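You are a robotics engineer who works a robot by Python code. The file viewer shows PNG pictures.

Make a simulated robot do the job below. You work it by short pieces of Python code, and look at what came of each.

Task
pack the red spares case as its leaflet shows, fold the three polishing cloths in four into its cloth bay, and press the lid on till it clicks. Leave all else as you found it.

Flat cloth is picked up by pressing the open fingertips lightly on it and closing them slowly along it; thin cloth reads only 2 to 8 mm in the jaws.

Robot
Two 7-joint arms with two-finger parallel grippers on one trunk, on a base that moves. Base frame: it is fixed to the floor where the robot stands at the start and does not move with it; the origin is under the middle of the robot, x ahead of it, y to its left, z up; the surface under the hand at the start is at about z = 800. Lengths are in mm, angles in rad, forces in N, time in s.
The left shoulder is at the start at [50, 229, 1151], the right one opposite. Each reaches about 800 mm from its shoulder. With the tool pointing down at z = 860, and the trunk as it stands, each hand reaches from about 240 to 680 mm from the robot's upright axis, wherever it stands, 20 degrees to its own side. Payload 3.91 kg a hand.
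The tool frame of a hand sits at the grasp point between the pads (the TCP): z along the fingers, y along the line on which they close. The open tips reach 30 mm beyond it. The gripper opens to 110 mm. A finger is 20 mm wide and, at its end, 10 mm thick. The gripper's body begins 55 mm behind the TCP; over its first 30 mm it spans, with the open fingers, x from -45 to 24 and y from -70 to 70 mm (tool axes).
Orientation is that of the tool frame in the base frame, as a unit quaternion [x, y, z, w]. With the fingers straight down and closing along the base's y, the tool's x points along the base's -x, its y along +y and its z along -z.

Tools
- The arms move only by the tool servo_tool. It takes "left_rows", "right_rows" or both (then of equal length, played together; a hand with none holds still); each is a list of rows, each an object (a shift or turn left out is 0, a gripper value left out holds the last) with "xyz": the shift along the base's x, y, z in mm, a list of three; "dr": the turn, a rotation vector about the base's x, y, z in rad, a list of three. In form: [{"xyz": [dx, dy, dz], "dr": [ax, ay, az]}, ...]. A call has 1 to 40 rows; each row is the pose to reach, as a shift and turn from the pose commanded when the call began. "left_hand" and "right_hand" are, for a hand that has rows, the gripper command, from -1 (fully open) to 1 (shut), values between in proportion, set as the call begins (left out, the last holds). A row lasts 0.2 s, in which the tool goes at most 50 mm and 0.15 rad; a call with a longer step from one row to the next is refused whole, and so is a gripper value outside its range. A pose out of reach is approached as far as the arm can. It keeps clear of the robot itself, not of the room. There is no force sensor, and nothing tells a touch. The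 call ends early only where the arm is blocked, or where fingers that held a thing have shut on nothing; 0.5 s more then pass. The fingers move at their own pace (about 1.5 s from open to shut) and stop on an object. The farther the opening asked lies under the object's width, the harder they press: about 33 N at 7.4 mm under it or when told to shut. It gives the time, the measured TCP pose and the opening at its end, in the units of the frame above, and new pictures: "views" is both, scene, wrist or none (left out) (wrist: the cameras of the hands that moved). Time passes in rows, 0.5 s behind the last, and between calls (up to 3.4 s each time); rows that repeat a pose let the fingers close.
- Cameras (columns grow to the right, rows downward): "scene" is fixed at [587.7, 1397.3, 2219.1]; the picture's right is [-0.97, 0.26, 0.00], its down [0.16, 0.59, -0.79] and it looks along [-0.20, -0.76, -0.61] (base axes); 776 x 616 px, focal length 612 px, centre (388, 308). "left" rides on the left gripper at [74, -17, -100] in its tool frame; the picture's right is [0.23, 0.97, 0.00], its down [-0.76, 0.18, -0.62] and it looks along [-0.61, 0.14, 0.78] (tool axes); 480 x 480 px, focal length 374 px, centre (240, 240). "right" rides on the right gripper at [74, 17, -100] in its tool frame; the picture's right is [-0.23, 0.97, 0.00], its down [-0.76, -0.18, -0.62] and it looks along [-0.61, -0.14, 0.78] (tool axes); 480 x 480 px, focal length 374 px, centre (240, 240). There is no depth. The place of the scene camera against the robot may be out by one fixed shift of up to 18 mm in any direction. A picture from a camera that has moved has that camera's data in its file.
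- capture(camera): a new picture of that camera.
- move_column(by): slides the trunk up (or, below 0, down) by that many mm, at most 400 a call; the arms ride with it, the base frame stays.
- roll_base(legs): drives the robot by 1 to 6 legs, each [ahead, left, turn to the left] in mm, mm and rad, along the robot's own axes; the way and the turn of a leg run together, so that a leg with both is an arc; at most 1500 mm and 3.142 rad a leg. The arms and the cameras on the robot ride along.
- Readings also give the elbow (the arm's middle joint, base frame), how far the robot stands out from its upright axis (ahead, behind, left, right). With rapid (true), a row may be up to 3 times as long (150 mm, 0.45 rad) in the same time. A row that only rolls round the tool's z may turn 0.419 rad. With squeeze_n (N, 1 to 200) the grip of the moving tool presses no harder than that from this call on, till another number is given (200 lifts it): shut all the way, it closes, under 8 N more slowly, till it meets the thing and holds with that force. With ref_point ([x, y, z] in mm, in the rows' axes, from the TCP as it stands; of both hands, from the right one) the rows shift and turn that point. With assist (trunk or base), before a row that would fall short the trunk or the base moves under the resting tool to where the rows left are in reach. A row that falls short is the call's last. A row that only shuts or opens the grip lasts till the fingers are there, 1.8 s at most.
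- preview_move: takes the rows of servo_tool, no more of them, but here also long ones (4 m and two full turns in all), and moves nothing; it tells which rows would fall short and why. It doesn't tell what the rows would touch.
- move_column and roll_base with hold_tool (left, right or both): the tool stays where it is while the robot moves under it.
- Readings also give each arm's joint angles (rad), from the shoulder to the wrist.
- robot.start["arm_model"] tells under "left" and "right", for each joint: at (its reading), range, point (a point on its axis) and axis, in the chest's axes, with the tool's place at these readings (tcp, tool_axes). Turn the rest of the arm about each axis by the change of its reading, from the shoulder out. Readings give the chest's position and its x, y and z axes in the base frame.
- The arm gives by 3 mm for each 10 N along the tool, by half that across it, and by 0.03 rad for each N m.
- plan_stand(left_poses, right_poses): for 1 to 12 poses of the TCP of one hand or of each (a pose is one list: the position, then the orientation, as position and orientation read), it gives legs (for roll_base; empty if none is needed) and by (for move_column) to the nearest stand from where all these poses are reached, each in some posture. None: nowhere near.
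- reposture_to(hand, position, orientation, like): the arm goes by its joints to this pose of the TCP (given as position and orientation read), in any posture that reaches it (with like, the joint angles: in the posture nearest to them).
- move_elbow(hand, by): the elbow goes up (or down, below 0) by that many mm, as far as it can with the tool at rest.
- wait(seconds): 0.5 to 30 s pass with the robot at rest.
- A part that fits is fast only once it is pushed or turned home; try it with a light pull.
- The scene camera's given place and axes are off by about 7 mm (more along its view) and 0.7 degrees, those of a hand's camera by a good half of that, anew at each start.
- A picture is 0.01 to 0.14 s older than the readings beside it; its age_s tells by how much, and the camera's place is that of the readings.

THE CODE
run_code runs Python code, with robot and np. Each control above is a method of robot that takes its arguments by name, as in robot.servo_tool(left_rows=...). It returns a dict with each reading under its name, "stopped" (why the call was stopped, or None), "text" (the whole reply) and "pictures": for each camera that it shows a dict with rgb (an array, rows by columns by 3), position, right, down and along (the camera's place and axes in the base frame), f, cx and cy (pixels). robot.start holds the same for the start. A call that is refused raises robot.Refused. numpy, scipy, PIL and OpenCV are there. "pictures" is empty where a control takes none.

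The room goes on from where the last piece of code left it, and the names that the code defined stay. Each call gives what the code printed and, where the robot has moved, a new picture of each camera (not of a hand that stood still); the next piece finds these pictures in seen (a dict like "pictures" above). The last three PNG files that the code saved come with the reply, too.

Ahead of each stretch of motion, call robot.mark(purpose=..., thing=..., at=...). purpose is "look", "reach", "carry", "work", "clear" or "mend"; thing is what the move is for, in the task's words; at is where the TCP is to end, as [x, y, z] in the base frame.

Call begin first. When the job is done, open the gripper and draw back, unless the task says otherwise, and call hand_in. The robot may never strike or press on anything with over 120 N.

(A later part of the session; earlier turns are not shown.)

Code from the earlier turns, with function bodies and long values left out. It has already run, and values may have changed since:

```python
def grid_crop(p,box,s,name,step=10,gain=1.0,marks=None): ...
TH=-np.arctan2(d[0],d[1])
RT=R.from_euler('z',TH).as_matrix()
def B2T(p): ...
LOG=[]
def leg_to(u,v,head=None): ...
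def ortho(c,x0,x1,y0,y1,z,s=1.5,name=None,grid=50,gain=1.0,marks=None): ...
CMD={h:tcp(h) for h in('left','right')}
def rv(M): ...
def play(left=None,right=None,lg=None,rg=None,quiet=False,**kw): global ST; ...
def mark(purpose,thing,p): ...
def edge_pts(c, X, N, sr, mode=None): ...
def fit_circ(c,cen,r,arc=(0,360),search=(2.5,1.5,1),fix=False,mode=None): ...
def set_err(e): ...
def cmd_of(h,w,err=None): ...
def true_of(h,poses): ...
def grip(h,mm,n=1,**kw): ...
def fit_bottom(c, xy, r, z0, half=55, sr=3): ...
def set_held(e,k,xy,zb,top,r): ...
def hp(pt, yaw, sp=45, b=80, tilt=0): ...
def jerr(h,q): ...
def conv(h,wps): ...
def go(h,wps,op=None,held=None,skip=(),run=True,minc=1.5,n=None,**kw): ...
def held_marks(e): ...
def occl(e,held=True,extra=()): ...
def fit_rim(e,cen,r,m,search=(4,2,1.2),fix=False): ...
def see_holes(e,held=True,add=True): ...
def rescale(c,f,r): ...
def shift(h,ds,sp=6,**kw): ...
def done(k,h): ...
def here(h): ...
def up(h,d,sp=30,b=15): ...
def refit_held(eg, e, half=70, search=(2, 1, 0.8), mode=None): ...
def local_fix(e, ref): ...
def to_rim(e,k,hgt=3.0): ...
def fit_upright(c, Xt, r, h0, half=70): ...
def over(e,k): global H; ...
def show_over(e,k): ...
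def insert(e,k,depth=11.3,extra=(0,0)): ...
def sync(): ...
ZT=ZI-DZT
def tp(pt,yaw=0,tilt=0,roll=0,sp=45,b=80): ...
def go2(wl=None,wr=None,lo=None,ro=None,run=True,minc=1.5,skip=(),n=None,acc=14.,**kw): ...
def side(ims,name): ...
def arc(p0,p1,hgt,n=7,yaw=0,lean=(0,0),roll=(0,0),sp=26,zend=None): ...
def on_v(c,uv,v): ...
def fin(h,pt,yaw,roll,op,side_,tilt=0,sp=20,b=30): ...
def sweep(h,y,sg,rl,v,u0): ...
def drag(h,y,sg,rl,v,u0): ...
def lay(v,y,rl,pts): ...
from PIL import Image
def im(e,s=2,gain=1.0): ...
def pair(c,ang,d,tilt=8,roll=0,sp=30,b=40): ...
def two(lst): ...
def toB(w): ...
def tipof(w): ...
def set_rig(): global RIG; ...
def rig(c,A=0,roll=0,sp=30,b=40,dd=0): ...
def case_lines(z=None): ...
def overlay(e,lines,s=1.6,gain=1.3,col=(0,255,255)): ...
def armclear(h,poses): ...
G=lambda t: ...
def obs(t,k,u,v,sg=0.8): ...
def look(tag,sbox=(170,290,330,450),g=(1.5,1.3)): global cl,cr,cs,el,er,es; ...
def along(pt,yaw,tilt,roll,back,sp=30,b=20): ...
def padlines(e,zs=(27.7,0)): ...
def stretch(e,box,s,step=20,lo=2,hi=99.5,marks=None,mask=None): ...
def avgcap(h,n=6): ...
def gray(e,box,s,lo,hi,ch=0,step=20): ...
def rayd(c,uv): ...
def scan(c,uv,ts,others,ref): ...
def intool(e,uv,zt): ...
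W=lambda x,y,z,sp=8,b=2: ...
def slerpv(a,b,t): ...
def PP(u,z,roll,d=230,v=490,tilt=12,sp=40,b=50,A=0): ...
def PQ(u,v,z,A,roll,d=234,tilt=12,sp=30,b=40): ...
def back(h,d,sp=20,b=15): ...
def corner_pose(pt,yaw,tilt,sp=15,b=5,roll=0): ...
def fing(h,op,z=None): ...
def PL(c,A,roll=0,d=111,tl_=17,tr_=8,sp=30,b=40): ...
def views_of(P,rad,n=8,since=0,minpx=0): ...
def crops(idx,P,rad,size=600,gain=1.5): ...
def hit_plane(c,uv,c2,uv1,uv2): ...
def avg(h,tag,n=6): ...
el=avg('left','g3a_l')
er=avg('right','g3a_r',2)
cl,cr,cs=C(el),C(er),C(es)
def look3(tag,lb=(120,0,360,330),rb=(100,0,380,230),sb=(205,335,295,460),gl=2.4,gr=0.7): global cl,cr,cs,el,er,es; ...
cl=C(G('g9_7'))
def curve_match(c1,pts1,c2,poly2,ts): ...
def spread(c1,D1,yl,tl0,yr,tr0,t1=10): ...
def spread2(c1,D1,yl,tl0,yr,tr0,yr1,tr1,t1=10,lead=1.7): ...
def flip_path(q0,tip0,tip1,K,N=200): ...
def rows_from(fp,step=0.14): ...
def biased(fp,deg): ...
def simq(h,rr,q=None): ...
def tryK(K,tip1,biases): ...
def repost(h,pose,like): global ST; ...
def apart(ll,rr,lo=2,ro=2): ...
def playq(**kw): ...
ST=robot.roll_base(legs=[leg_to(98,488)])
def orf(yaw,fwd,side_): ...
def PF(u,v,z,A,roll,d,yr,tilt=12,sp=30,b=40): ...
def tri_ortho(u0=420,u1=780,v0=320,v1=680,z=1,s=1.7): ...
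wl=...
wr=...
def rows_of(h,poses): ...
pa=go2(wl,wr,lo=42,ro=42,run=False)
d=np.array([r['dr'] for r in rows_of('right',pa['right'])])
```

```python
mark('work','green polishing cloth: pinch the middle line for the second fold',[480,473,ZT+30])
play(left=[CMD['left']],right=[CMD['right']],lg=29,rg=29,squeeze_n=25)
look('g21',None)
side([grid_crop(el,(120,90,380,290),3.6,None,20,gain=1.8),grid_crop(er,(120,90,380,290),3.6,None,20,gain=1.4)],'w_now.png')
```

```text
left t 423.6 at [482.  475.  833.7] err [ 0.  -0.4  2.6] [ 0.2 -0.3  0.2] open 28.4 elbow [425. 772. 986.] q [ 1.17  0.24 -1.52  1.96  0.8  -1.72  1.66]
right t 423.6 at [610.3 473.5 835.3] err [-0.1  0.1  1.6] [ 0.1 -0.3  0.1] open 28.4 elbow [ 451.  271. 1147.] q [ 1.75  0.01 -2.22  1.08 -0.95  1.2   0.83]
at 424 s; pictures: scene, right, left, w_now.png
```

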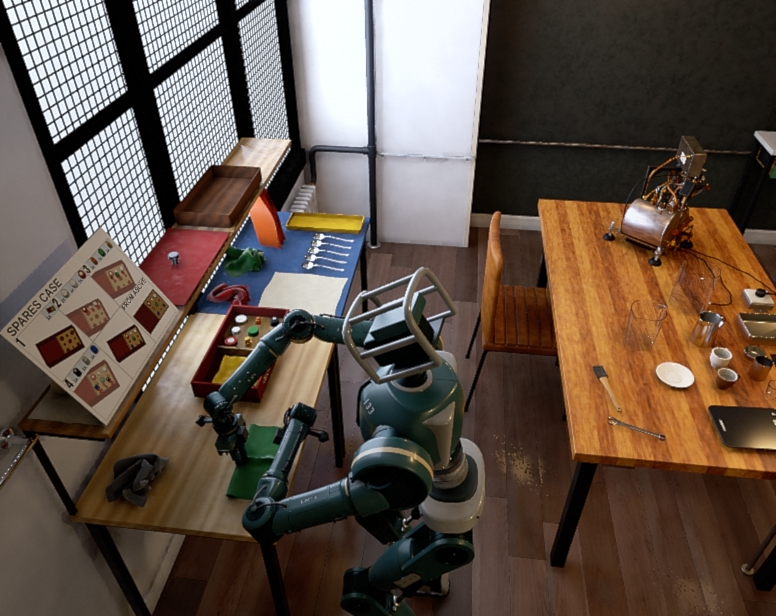

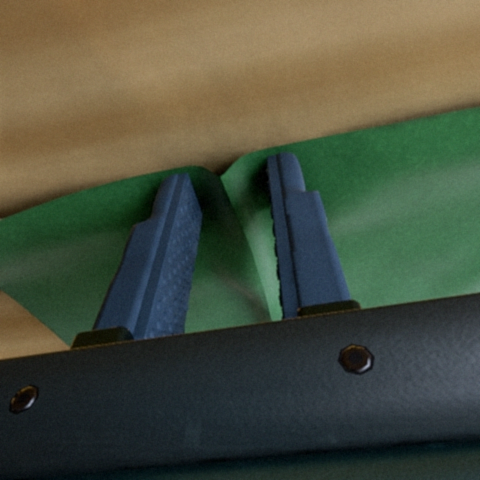

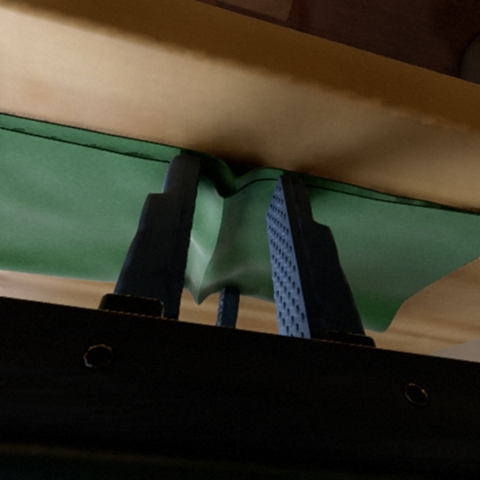

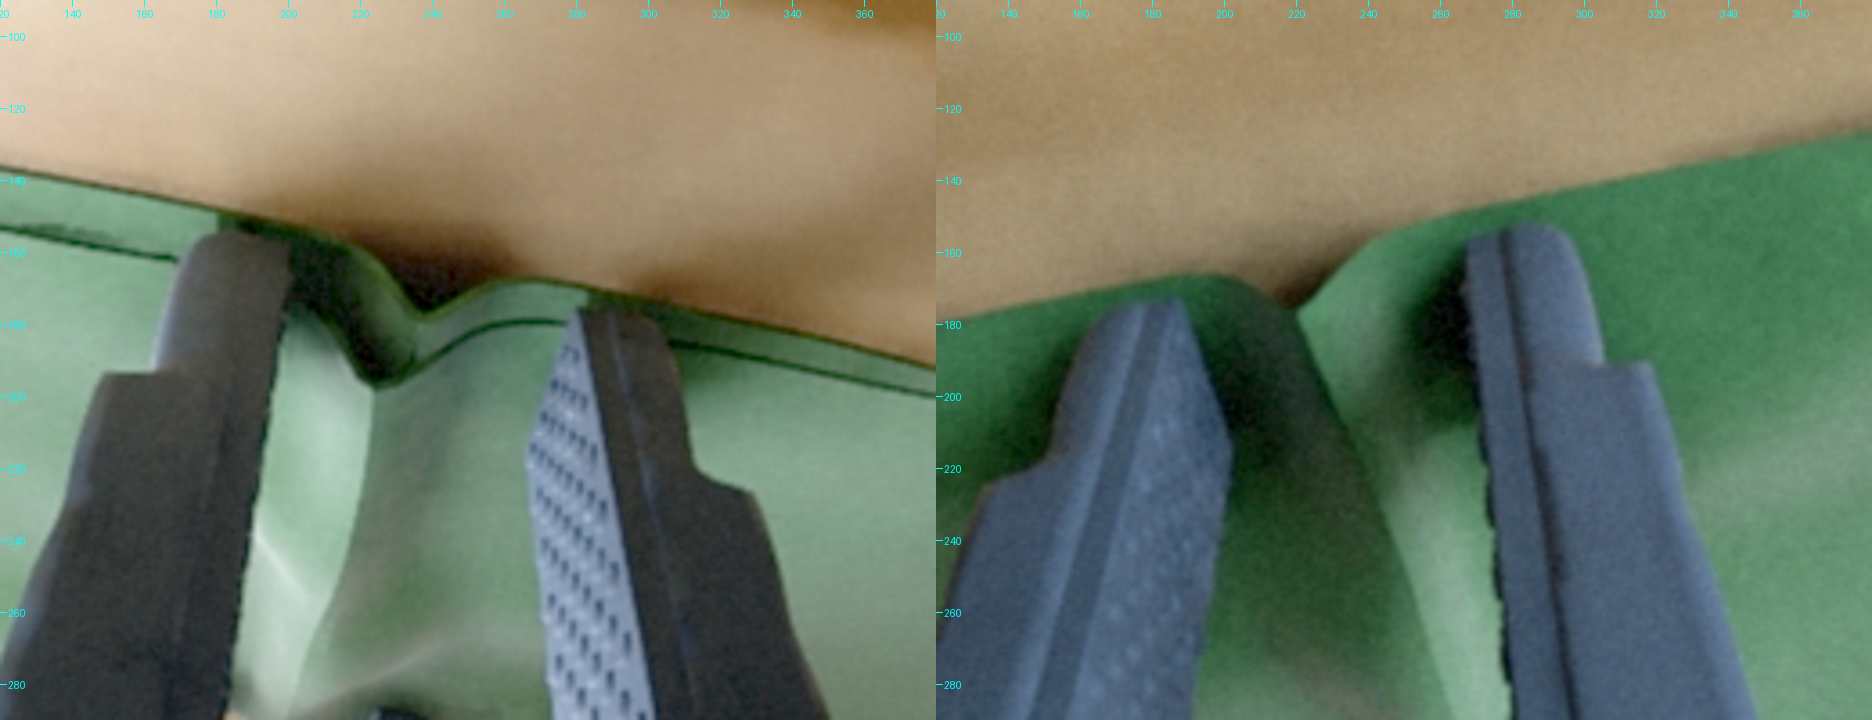

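```python
play(left=[CMD['left']],right=[CMD['right']],lg=0,rg=0,squeeze_n=25)
tl,trr=tipof(here('left')),tipof(here('right')); print(tl,trr)
c=(tl+trr)/2; dd=np.linalg.norm((tl-trr)[:2]); Ag=np.degrees(np.arctan2(-(tl-trr)[0],(tl-trr)[1])); print(c,dd,Ag)
w=[PL([c[0],c[1],ZT+40],Ag,d=dd-.5,tl_=20,sp=20),PL([c[0],c[1],ZT+150],Ag,d=dd-1,sp=28)]
w2=[PL([515,478,ZT+178],60,d=dd-1,sp=40),PL([475,483,ZT+188],30,d=dd-1,sp=40),PL([452,485,ZT+190],12,d=dd-1,sp=40)]
pa=go2(*two(w+w2),run=False,skip=['table'])
for h in pa: armclear(h,pa[h])
assert min(ST['left_opening'],ST['right_opening'])>2
mark('work','green polishing cloth: second fold, lift by the middle line',[c[0],c[1],ZT+180])
go2(*two(w),skip=['table'])
look('g22',None,g=(1.8,1.2))
```

```text
left t 425.1 at [481.7 474.5 833.9] err [-0.3 -0.9  2.8] [ 0.  -0.4  0.1] open 3.6 elbow [425. 772. 986.] q [ 1.17  0.25 -1.52  1.96  0.79 -1.72  1.67]
right t 425.1 at [610.3 474.3 835.2] err [-0.1  0.9  1.5] [-0.3 -0.3 -0.2] open 3.2 elbow [ 451.  273. 1147.] q [ 1.75  0.   -2.22  1.08 -0.95  1.2   0.83]
[489.5704264  472.66181589 805.33981652] [603.         475.         805.19375058]
[546.2852132  473.83090795 805.26678355] 113.4536701567875 91.18090112134014
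left 19 rows; clear: body-wF 189@0, body-wL 189@0, body-floor 218@0
right 19 rows; clear: cam-shelf 78@6, wrist-shelf 102@4, cam-leaflet 104@6
hands apart 56
every row is in reach
left arm clear 149 @ 0 ik err 0.2 q end [ 1.33  0.56 -0.96  2.17  1.6  -1.79  0.2 ] elbow [ 410.  866. 1052.]
right arm clear 93 @ 4 ik err 0.3 q end [ 2.54  0.31 -2.34  1.96 -0.62  0.95  2.34] elbow [ 324.  176. 1344.]
left 7 rows; clear: body-wF 189@0, body-wL 189@0, body-floor 218@0
right 7 rows; clear: cam-shelf 72@6, cam-leaflet 99@6, wrist-shelf 102@4
hands apart 61
left t 427.1 at [483.7 475.4 978.1] err [-0.4  0.2 -0.4] [-0.1 -0.  -0.2] open 3.6 elbow [ 449.  770. 1118.] q [ 1.6   0.24 -1.42  1.95  1.35 -1.75  1.7 ]
right t 427.1 at [608.7 473.9 980.5] err [-0.7  0.3  0.1] [-0.3 -0.1  0. ] open 3.2 elbow [ 432.  260. 1224.] q [ 1.99  0.05 -2.11  1.1  -0.84  1.44  0.83]
at 428 s; pictures: scene, right, left, w_now.png
```

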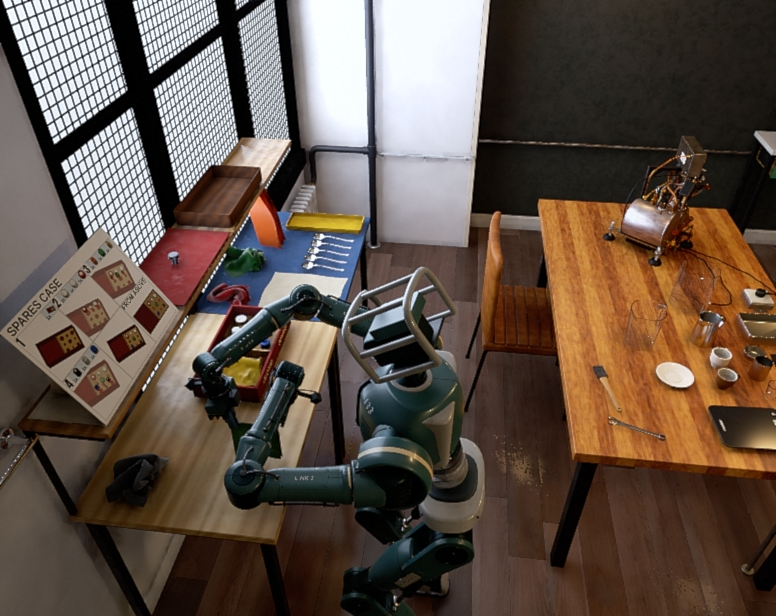

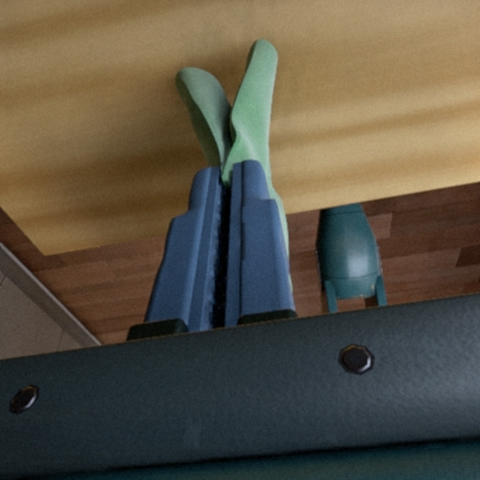

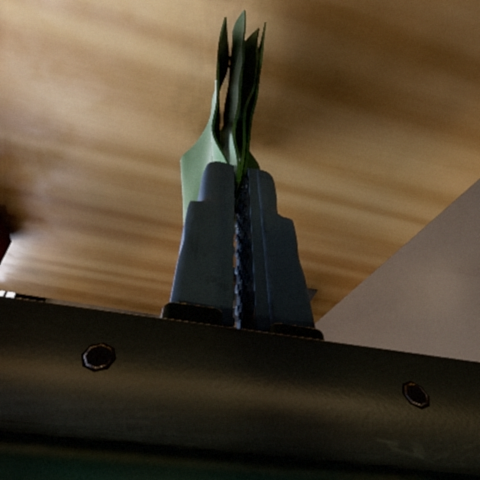

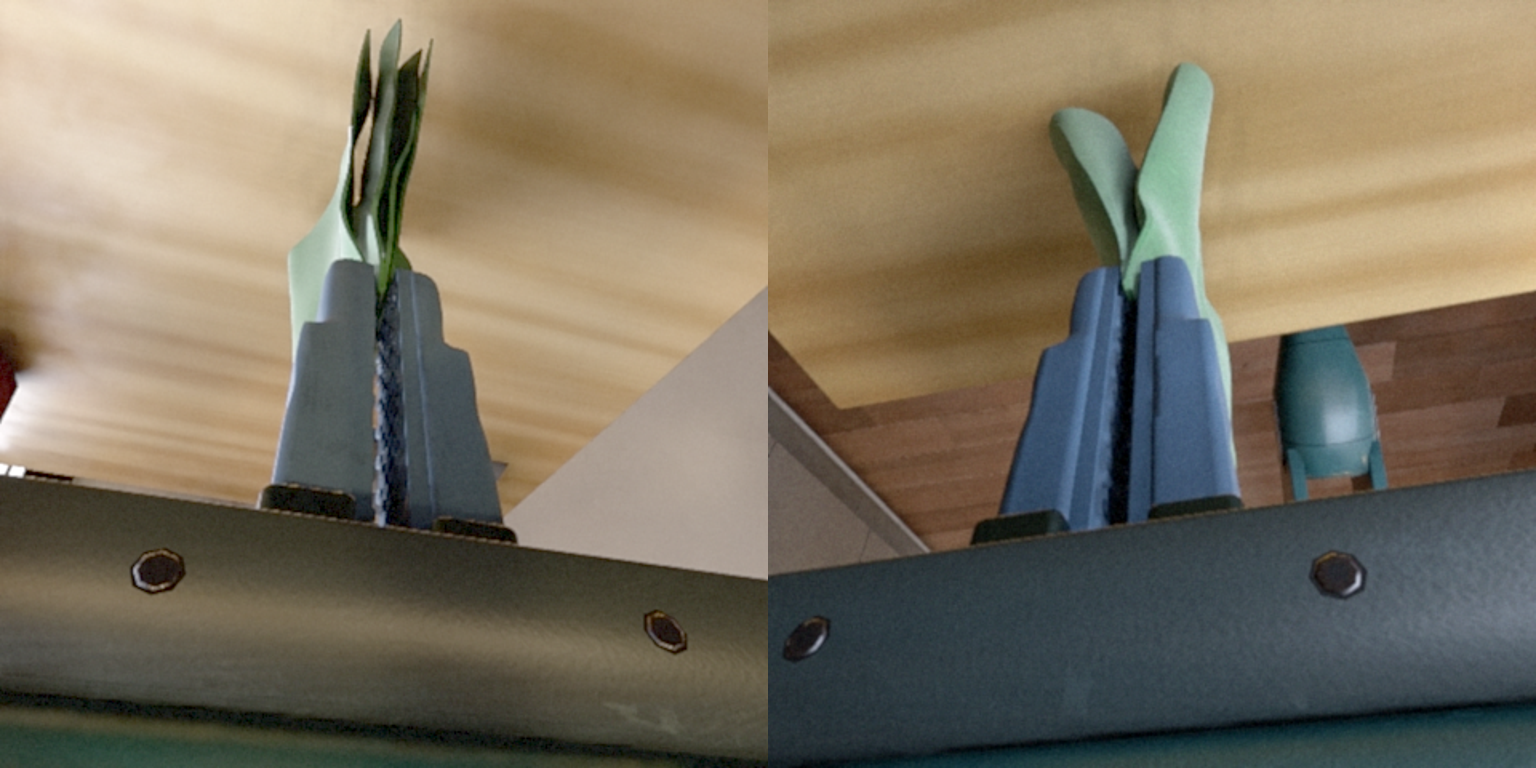

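```python
DD=dd-1
w2=[PL([515,478,ZT+153],60,d=DD,sp=40),PL([475,483,ZT+153],28,d=DD,sp=40),PL([452,486,ZT+150],0,d=DD,sp=40)]
pa=go2(*two(w2),run=False)
for h in pa: armclear(h,pa[h])
mark('carry','green polishing cloth: to the cloth bay',[772,155,868])
go2(*two(w2))
ST=robot.roll_base(legs=[leg_to(228,158)]); sync(); print(ST['stopped'],B2T([*ST['robot x, y, heading'][:2],0]),ST['robot x, y, heading'][2]-TH)
print(tipof(here('left')),tipof(here('right')))
look('g23',None); side([overlay(el,case_lines()),overlay(er,case_lines())],'w_now.png')
```

```text
left 16 rows; clear: finger-table 149@15, body-table 224@15, cam-table 232@15
right 16 rows; clear: cam-shelf 74@0, cam-leaflet 102@0, wrist-shelf 105@0
hands apart 56
every row is in reach
left arm clear 276 @ 0 ik err 0.2 q end [ 1.48  0.68 -1.28  2.13  1.66 -1.51 -0.11] elbow [ 397.  896. 1089.]
right arm clear 96 @ 0 ik err 0.1 q end [ 2.55  0.24 -2.43  2.07 -0.64  0.75  2.57] elbow [ 327.  195. 1349.]
left 16 rows; clear: finger-table 149@15, body-table 224@15, cam-table 232@15
right 16 rows; clear: cam-shelf 74@0, cam-leaflet 102@0, wrist-shelf 105@0
hands apart 56
left t 432.0 at [453.8 552.5 977.4] err [-0.2 -0.6 -0.8] [-0.1  0.1 -0.1] open 3.6 elbow [ 396.  895. 1088.] q [ 1.47  0.68 -1.28  2.13  1.65 -1.51 -0.11]
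right t 432.0 at [453.9 426.2 979.4] err [-0.4 -0.2 -0.9] [-0.   0.2  0.2] open 3.2 elbow [ 342.  174. 1332.] q [ 2.46  0.32 -2.35  2.07 -0.78  0.82  2.68]
None [232.20998528 162.39157225   0.        ] 0.0052039160137936635
[585.64052642 220.97245753 951.01405059] [586.09383528 108.75464547 950.73961585]
at 436 s; pictures: scene, right, left, w_now.png
```

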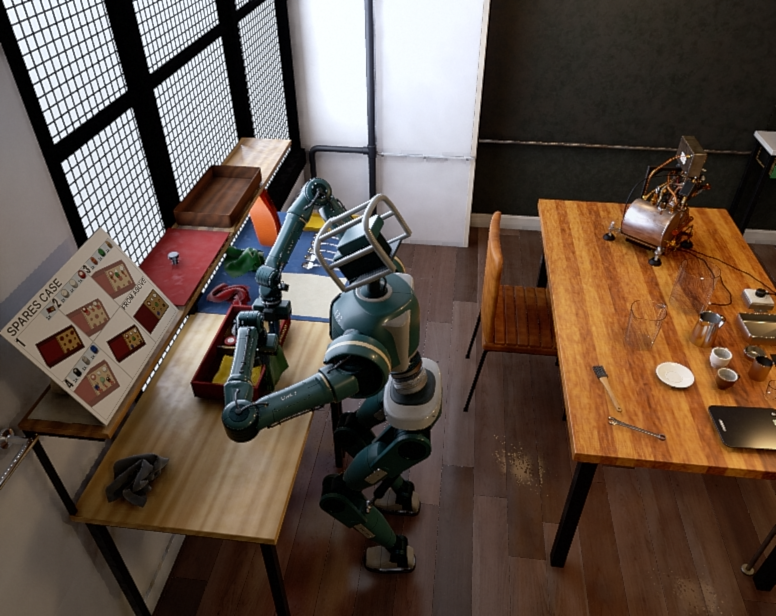

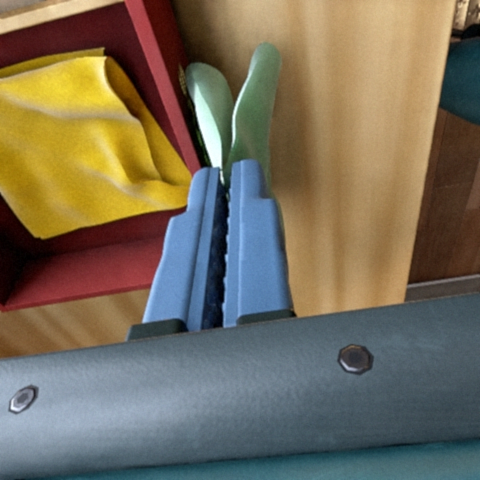

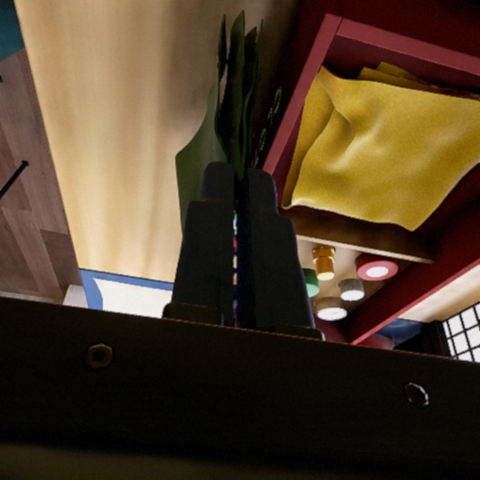

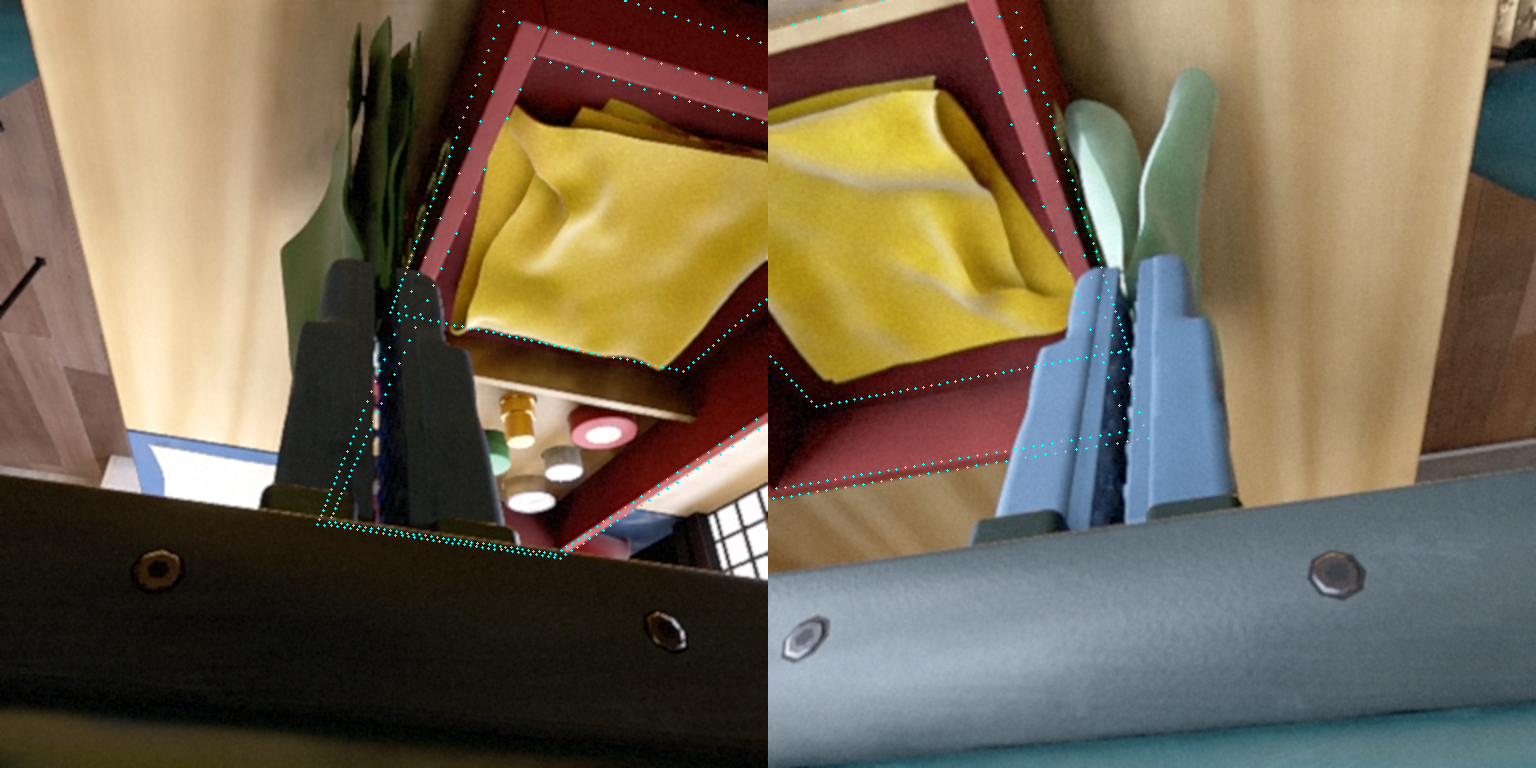

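```python
w=[PL([628,155,922],0,0,d=DD),PL([675,151,892],0,3,d=DD),PL([712,150,864],0,-1,d=DD,sp=22),PL([738,150,849],0,-9,d=DD,sp=16,b=15),PL([758,151,838],0,-14,d=DD,sp=12)]
pa=go2(*two(w),run=False)
for h in pa: armclear(h,pa[h])
```

```text
left 12 rows; clear: finger-floor 19@11, finger-wL 21@11, body-wB 25@11
right 12 rows; clear: finger-floor 20@11, finger-div 23@11, finger-insert 28@11
hands apart 52
every row is in reach
left arm clear 31 @ 7 ik err 0.0 q end [ 1.35  0.27 -1.37  1.02  1.7  -1.56 -0.88] elbow [ 574.  457. 1045.]
right arm clear 13 @ 10 ik err 0.0 q end [ 1.8   0.14 -2.32  1.02 -0.68  1.26  2.11] elbow [ 584.  -92. 1165.]
at 436 s; pictures: scene
```

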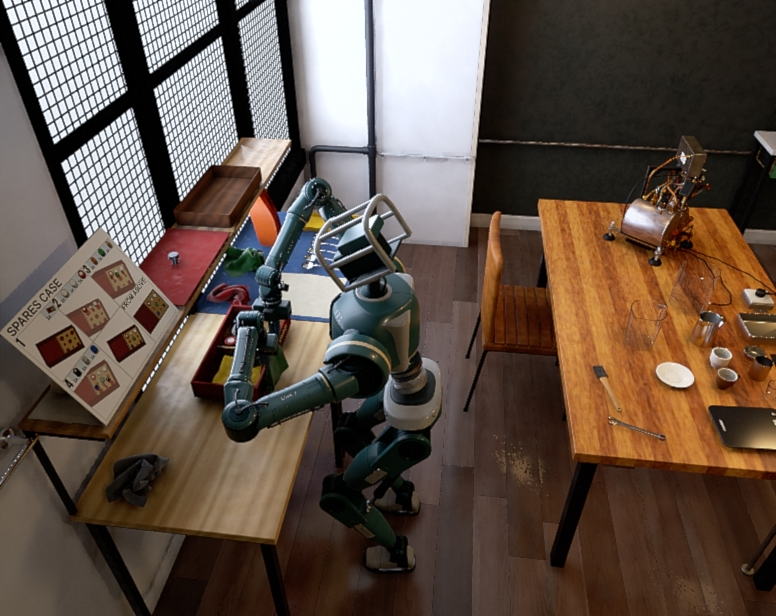

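```python
w=[PL([628,155,922],0,0,d=DD,tr_=12),PL([675,151,892],0,3,d=DD,tr_=16),PL([712,150,864],0,0,d=DD,tr_=19,sp=22),PL([738,150,849],0,-7,d=DD,tr_=20,sp=16,b=15),PL([758,151,838],0,-12,d=DD,tr_=20,sp=12)]
pa=go2(*two(w),run=False)
for h in pa: armclear(h,pa[h])
go2(*two(w))
look('g24',None)
side([ortho(cl,600,830,50,260,832,3,gain=1.4,grid=20),ortho(cr,600,830,50,260,832,3,gain=1.4,grid=20),ortho(cs,600,830,50,260,832,3,gain=1.6,grid=20)],'s_now.png')
```

```text
left 12 rows; clear: finger-floor 19@11, finger-wL 21@11, body-wB 27@11
right 12 rows; clear: finger-floor 19@11, finger-div 20@11, body-wB 25@11
hands apart 62
every row is in reach
left arm clear 32 @ 8 ik err 0.0 q end [ 1.35  0.29 -1.37  1.07  1.68 -1.53 -0.85] elbow [ 572.  465. 1044.]
right arm clear 25 @ 10 ik err 0.0 q end [ 1.77  0.29 -2.23  1.13 -0.66  1.13  2.02] elbow [ 579. -138. 1156.]
left 12 rows; clear: finger-floor 19@11, finger-wL 21@11, body-wB 27@11
right 12 rows; clear: finger-floor 19@11, finger-div 20@11, body-wB 25@11
hands apart 62
left t 438.5 at [765.3 218.2 864.5] err [-0.4 -0.7  0.2] [-0.1 -0.1 -0.1] open 3.6 elbow [ 572.  464. 1042.] q [ 1.33  0.29 -1.35  1.08  1.66 -1.54 -0.85]
right t 438.5 at [766.6  83.9 864.4] err [-0.2  0.2 -0.1] [0.  0.1 0.1] open 3.2 elbow [ 579. -145. 1146.] q [ 1.73  0.32 -2.14  1.12 -0.74  1.16  2.05]
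at 439 s; pictures: scene, right, left, w_now.png, s_now.png
```

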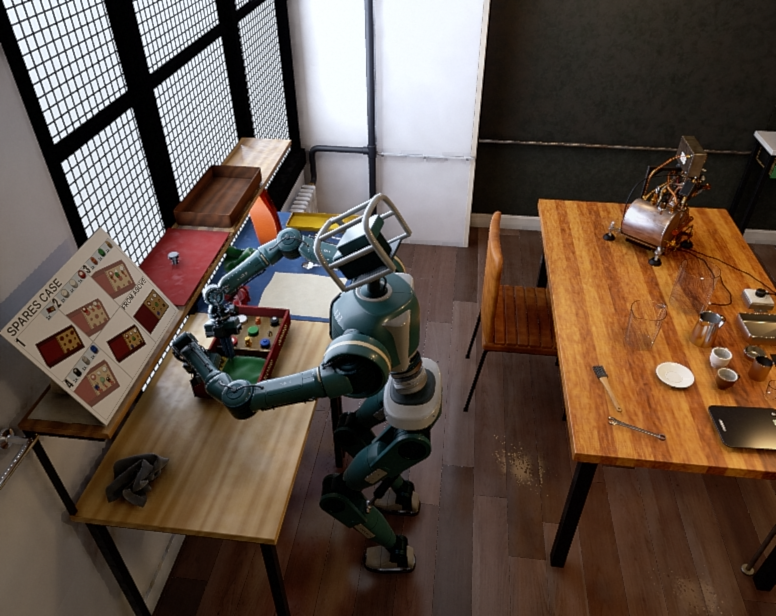

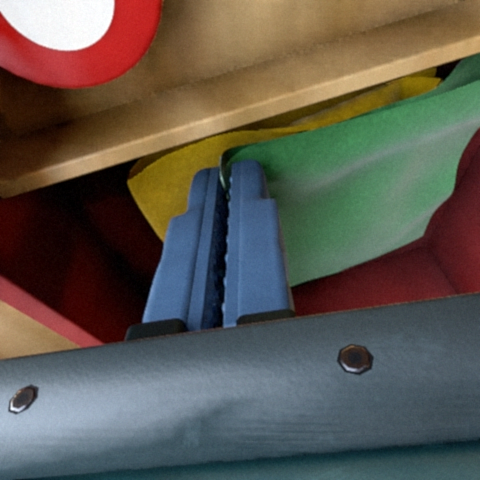

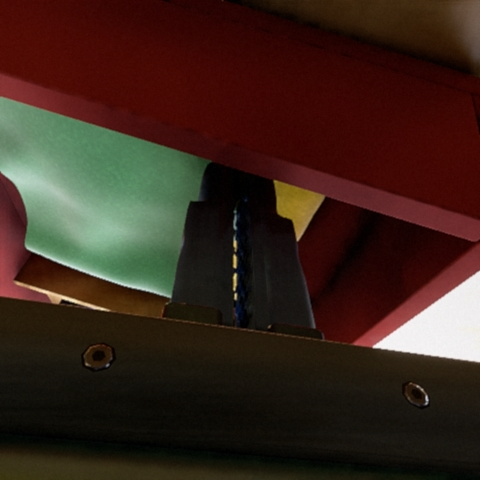

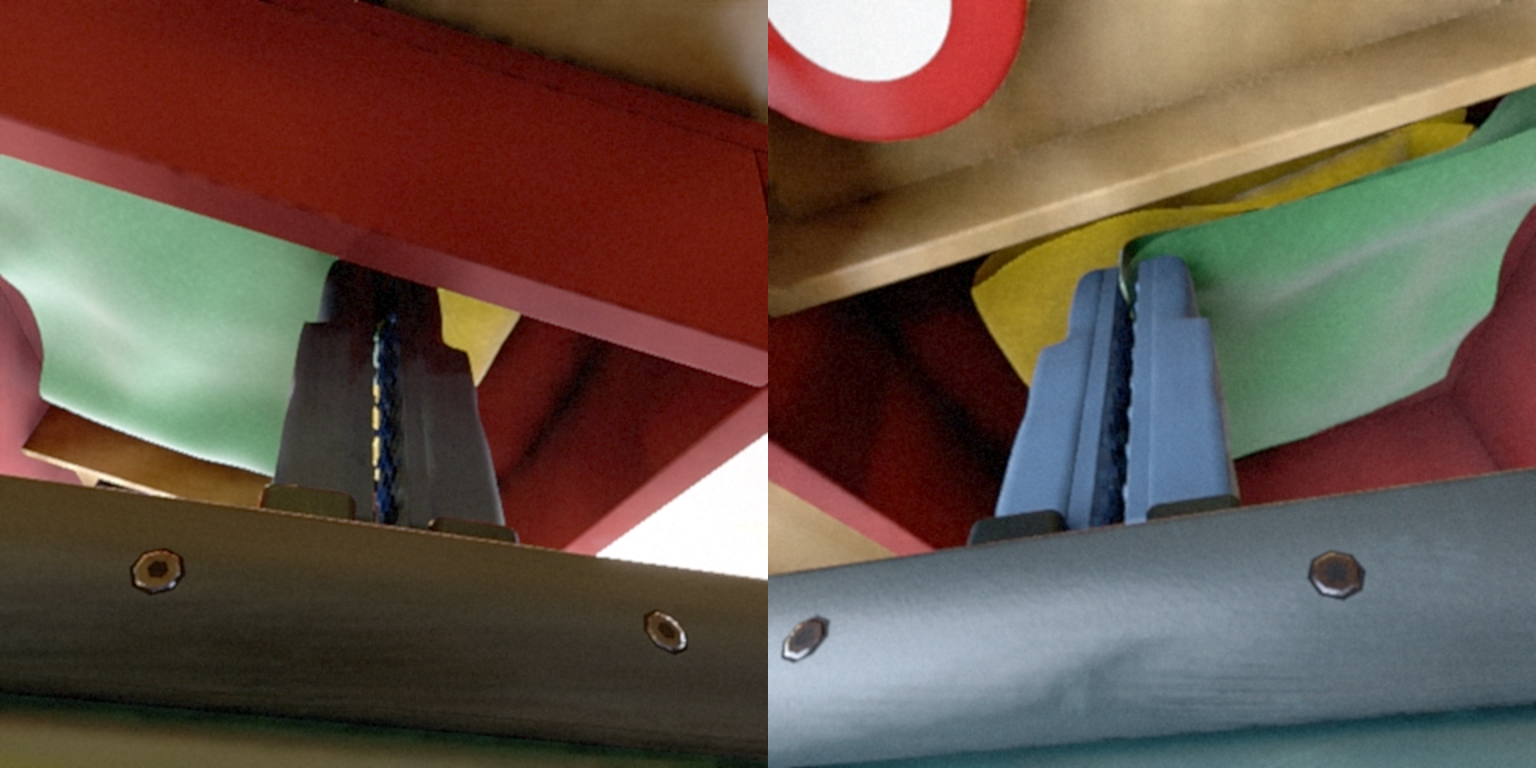

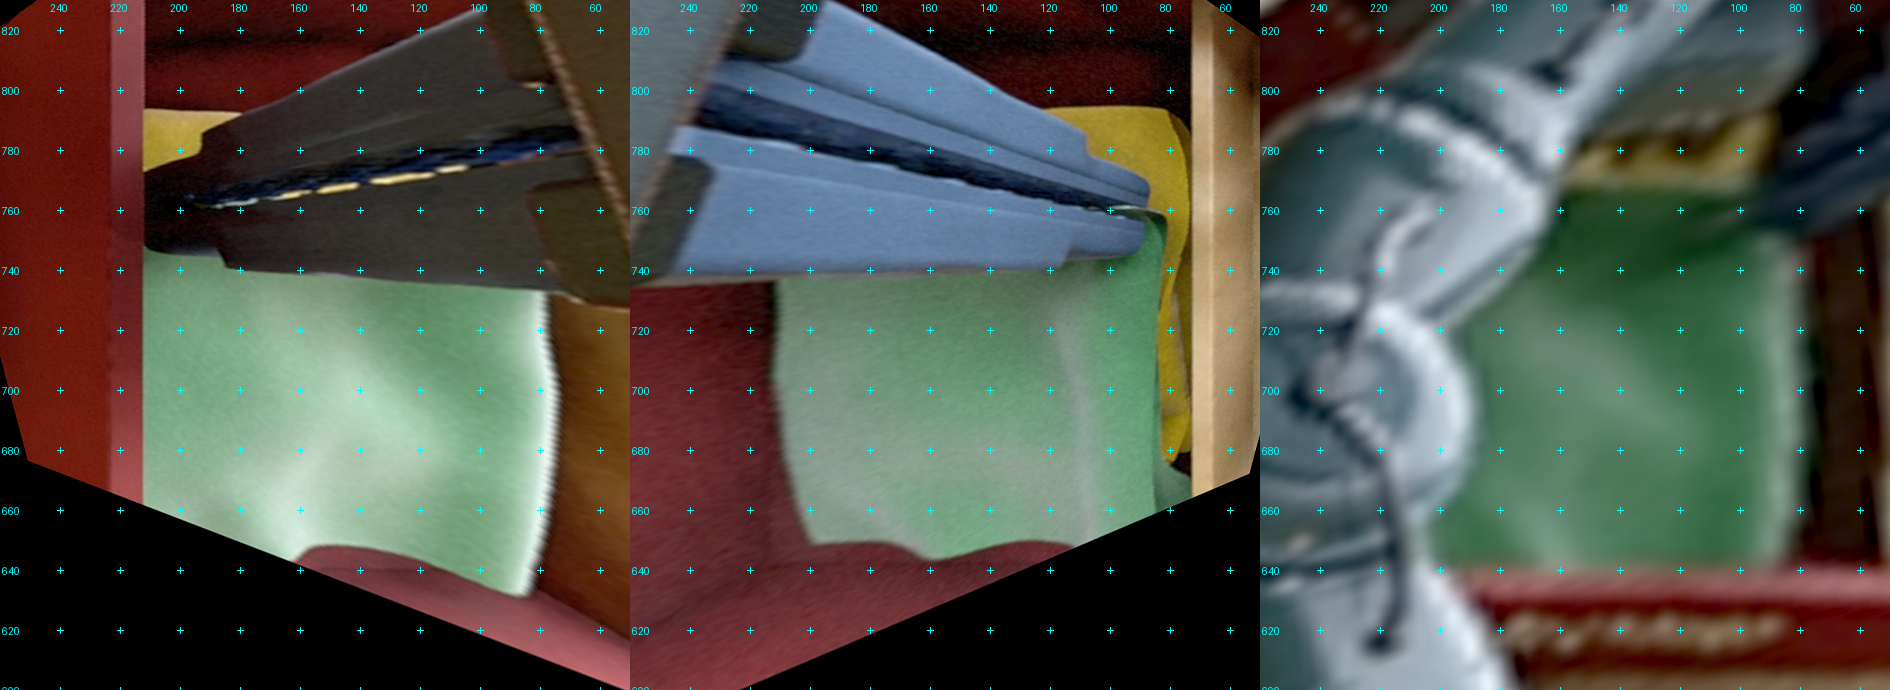

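```python
w=[PL([764,151,856],0,-6,d=DD,tr_=20,sp=16,b=12),PL([758,151,876],0,10,d=DD,tr_=20,sp=22,b=20),PL([728,155,910],2,22,d=125,tr_=18,sp=35),PL([680,158,950],5,18,d=150,tr_=15,sp=35)]
pa=go2(*two(w),lo=16,ro=16,run=False)
for h in pa: armclear(h,pa[h])
mark('clear','green polishing cloth: let go in the bay and draw back',[670,158,975])
play(left=[CMD['left']],right=[CMD['right']],lg=16,rg=16,quiet=True)
go2(*two(w))
look('g25',None)
side([ortho(cl,600,830,50,260,832,3,gain=1.4,grid=20),ortho(cr,600,830,50,260,832,3,gain=1.4,grid=20),ortho(cs,600,830,50,260,832,3,gain=1.6,grid=20)],'s_now.png')
```

```text
left 12 rows; clear: finger-wL 22@0, finger-floor 24@0, wrist-shelf 25@3
right 12 rows; clear: finger-div 22@0, finger-floor 24@0, wrist-shelf 28@4
hands apart 71
every row is in reach
left arm clear 18 @ 3 ik err 0.2 q end [ 1.48  0.68 -1.33  2.08  1.3  -1.44 -0.05] elbow [ 527.  575. 1090.]
right arm clear 15 @ 2 ik err 0.3 q end [ 2.4   0.46 -2.43  2.01 -1.17  0.6   2.71] elbow [ 484. -190. 1308.]
left 12 rows; clear: finger-wL 22@0, finger-floor 24@0, wrist-shelf 25@3
right 12 rows; clear: finger-div 22@0, finger-floor 23@0, wrist-shelf 28@4
hands apart 71
left t 446.6 at [666.2 242.  975.6] err [-0.  -0.8 -0. ] [ 0.  -0.   0.1] open 15.5 elbow [ 528.  574. 1092.] q [ 1.48  0.68 -1.34  2.08  1.3  -1.44 -0.05]
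right t 446.6 at [680.3  75.5 977.2] err [-0.5 -0.5  0.1] [-0.1 -0.2  0.1] open 16.2 elbow [ 492. -212. 1283.] q [ 2.31  0.54 -2.31  2.02 -1.3   0.71  2.78]
at 447 s; pictures: scene, right, left, w_now.png, s_now.png
```

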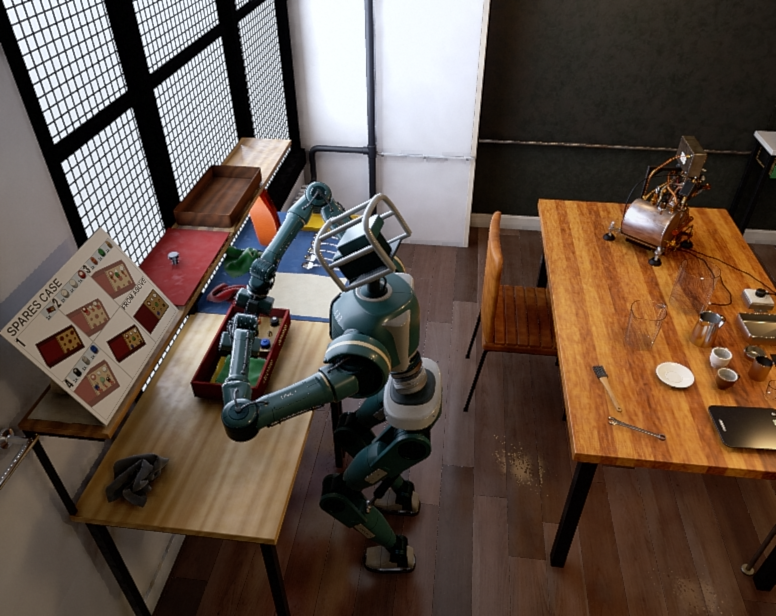

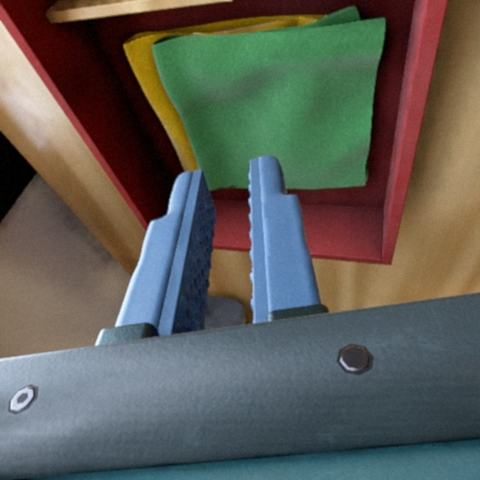

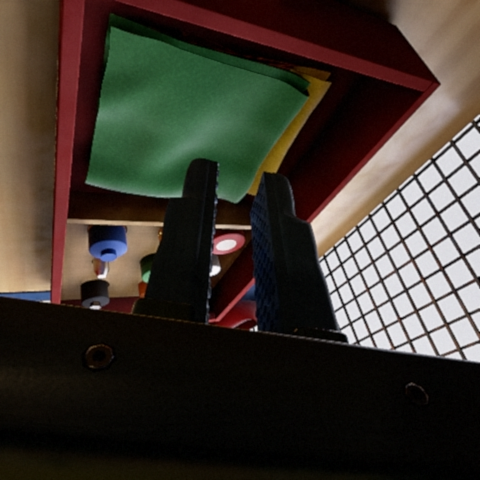

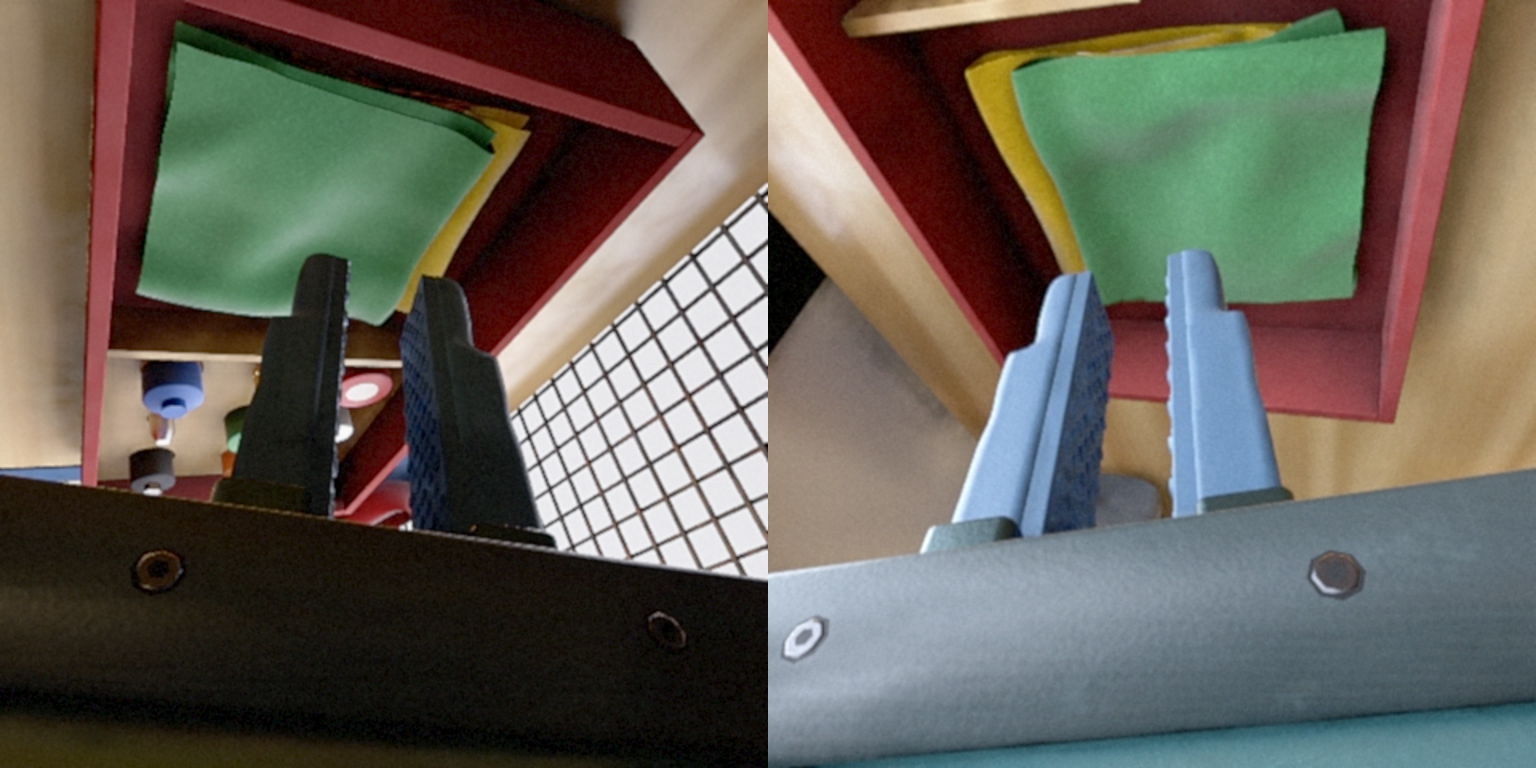

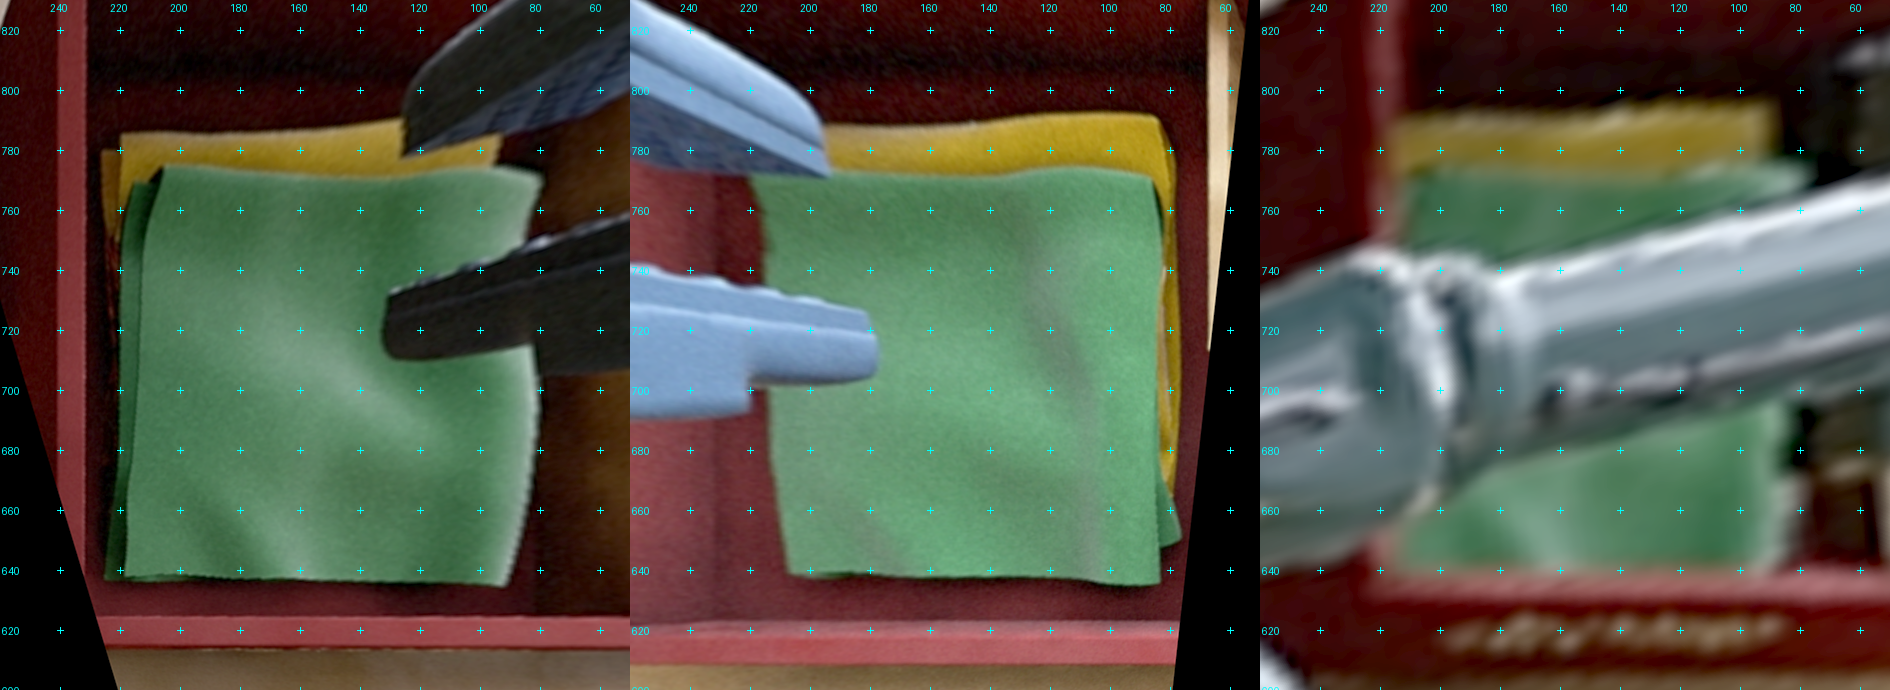

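```python
Py=np.array([885,580,820.])
V=views_of(Py,90,40)
for o in V: print(o)
idx=[i for i,e in enumerate(LOG) if e['tag'] in('swept','n3_l','n3_r','g12_r','g3_r','stand2') and e['name']!='scene']; print([(i,LOG[i]['tag']) for i in idx])
ims=crops(idx[:6],Py,110,gain=2.0)
I=Image.new('RGB',(1800,1200))
for k,m in enumerate(ims[:6]): I.paste(m,(600*(k%3),600*(k//3)))
I.save('s_now.png')
```

```text
(np.float64(150.77033070236502), 83, 'swept', array([405., 246.]), array([724., 698., 961.]))
(np.float64(91.91375670487125), 95, 'hanging', array([ 46., 281.]), array([ 639.,  371., 1080.]))
(np.float64(84.96121167242924), 244, 'n3_l', array([444., 180.]), array([474., 693., 982.]))
(np.float64(79.95044596426484), 247, 'n4_l', array([440., 172.]), array([433., 691., 951.]))
(np.float64(77.72726440291233), 245, 'n3_r', array([ 62., 221.]), array([545., 281., 979.]))
(np.float64(71.85944010226356), 248, 'n4_r', array([ 74., 219.]), array([498., 269., 948.]))
(np.float64(71.04317848853051), 253, 'n6_l', array([447., 168.]), array([354., 686., 906.]))
(np.float64(67.6104207796541), 251, 'n5_r', array([ 55., 226.]), array([435., 260., 882.]))
(np.float64(67.01780128196819), 352, 'g17_r', array([ 49., 251.]), array([428., 256., 889.]))
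(np.float64(65.10027195572202), 349, 'g16_r', array([141., 277.]), array([465., 269., 944.]))
(np.float64(65.06640272699028), 232, 'n1_r', array([ 34., 206.]), array([ 541.,  285., 1202.]))
(np.float64(64.36065571786143), 254, 'n6_r', array([ 65., 213.]), array([416., 252., 906.]))
(np.float64(64.09356028881335), 355, 'g18_r', array([ 57., 239.]), array([412., 249., 911.]))
(np.float64(57.02574465699998), 337, 'g12_r', array([360., 208.]), array([ 545.,  358., 1291.]))
(np.float64(55.83862624700637), 343, 'g14_r', array([209., 237.]), array([ 497.,  327., 1209.]))
(np.float64(47.56910373317482), 187, 'y31_r', array([188., 237.]), array([684., -89., 971.]))
(np.float64(43.27978168641658), 65, 'stand2', array([211., 196.]), array([ 469.,  540., 1485.]))
(np.float64(42.04047519398347), 5, 'stand1', array([358., 209.]), array([ 510.,  224., 1484.]))
[(65, 'stand2'), (66, 'stand2'), (83, 'swept'), (84, 'swept'), (244, 'n3_l'), (245, 'n3_r'), (293, 'g3_r'), (337, 'g12_r')]
at 447 s; pictures: s_now.png
```

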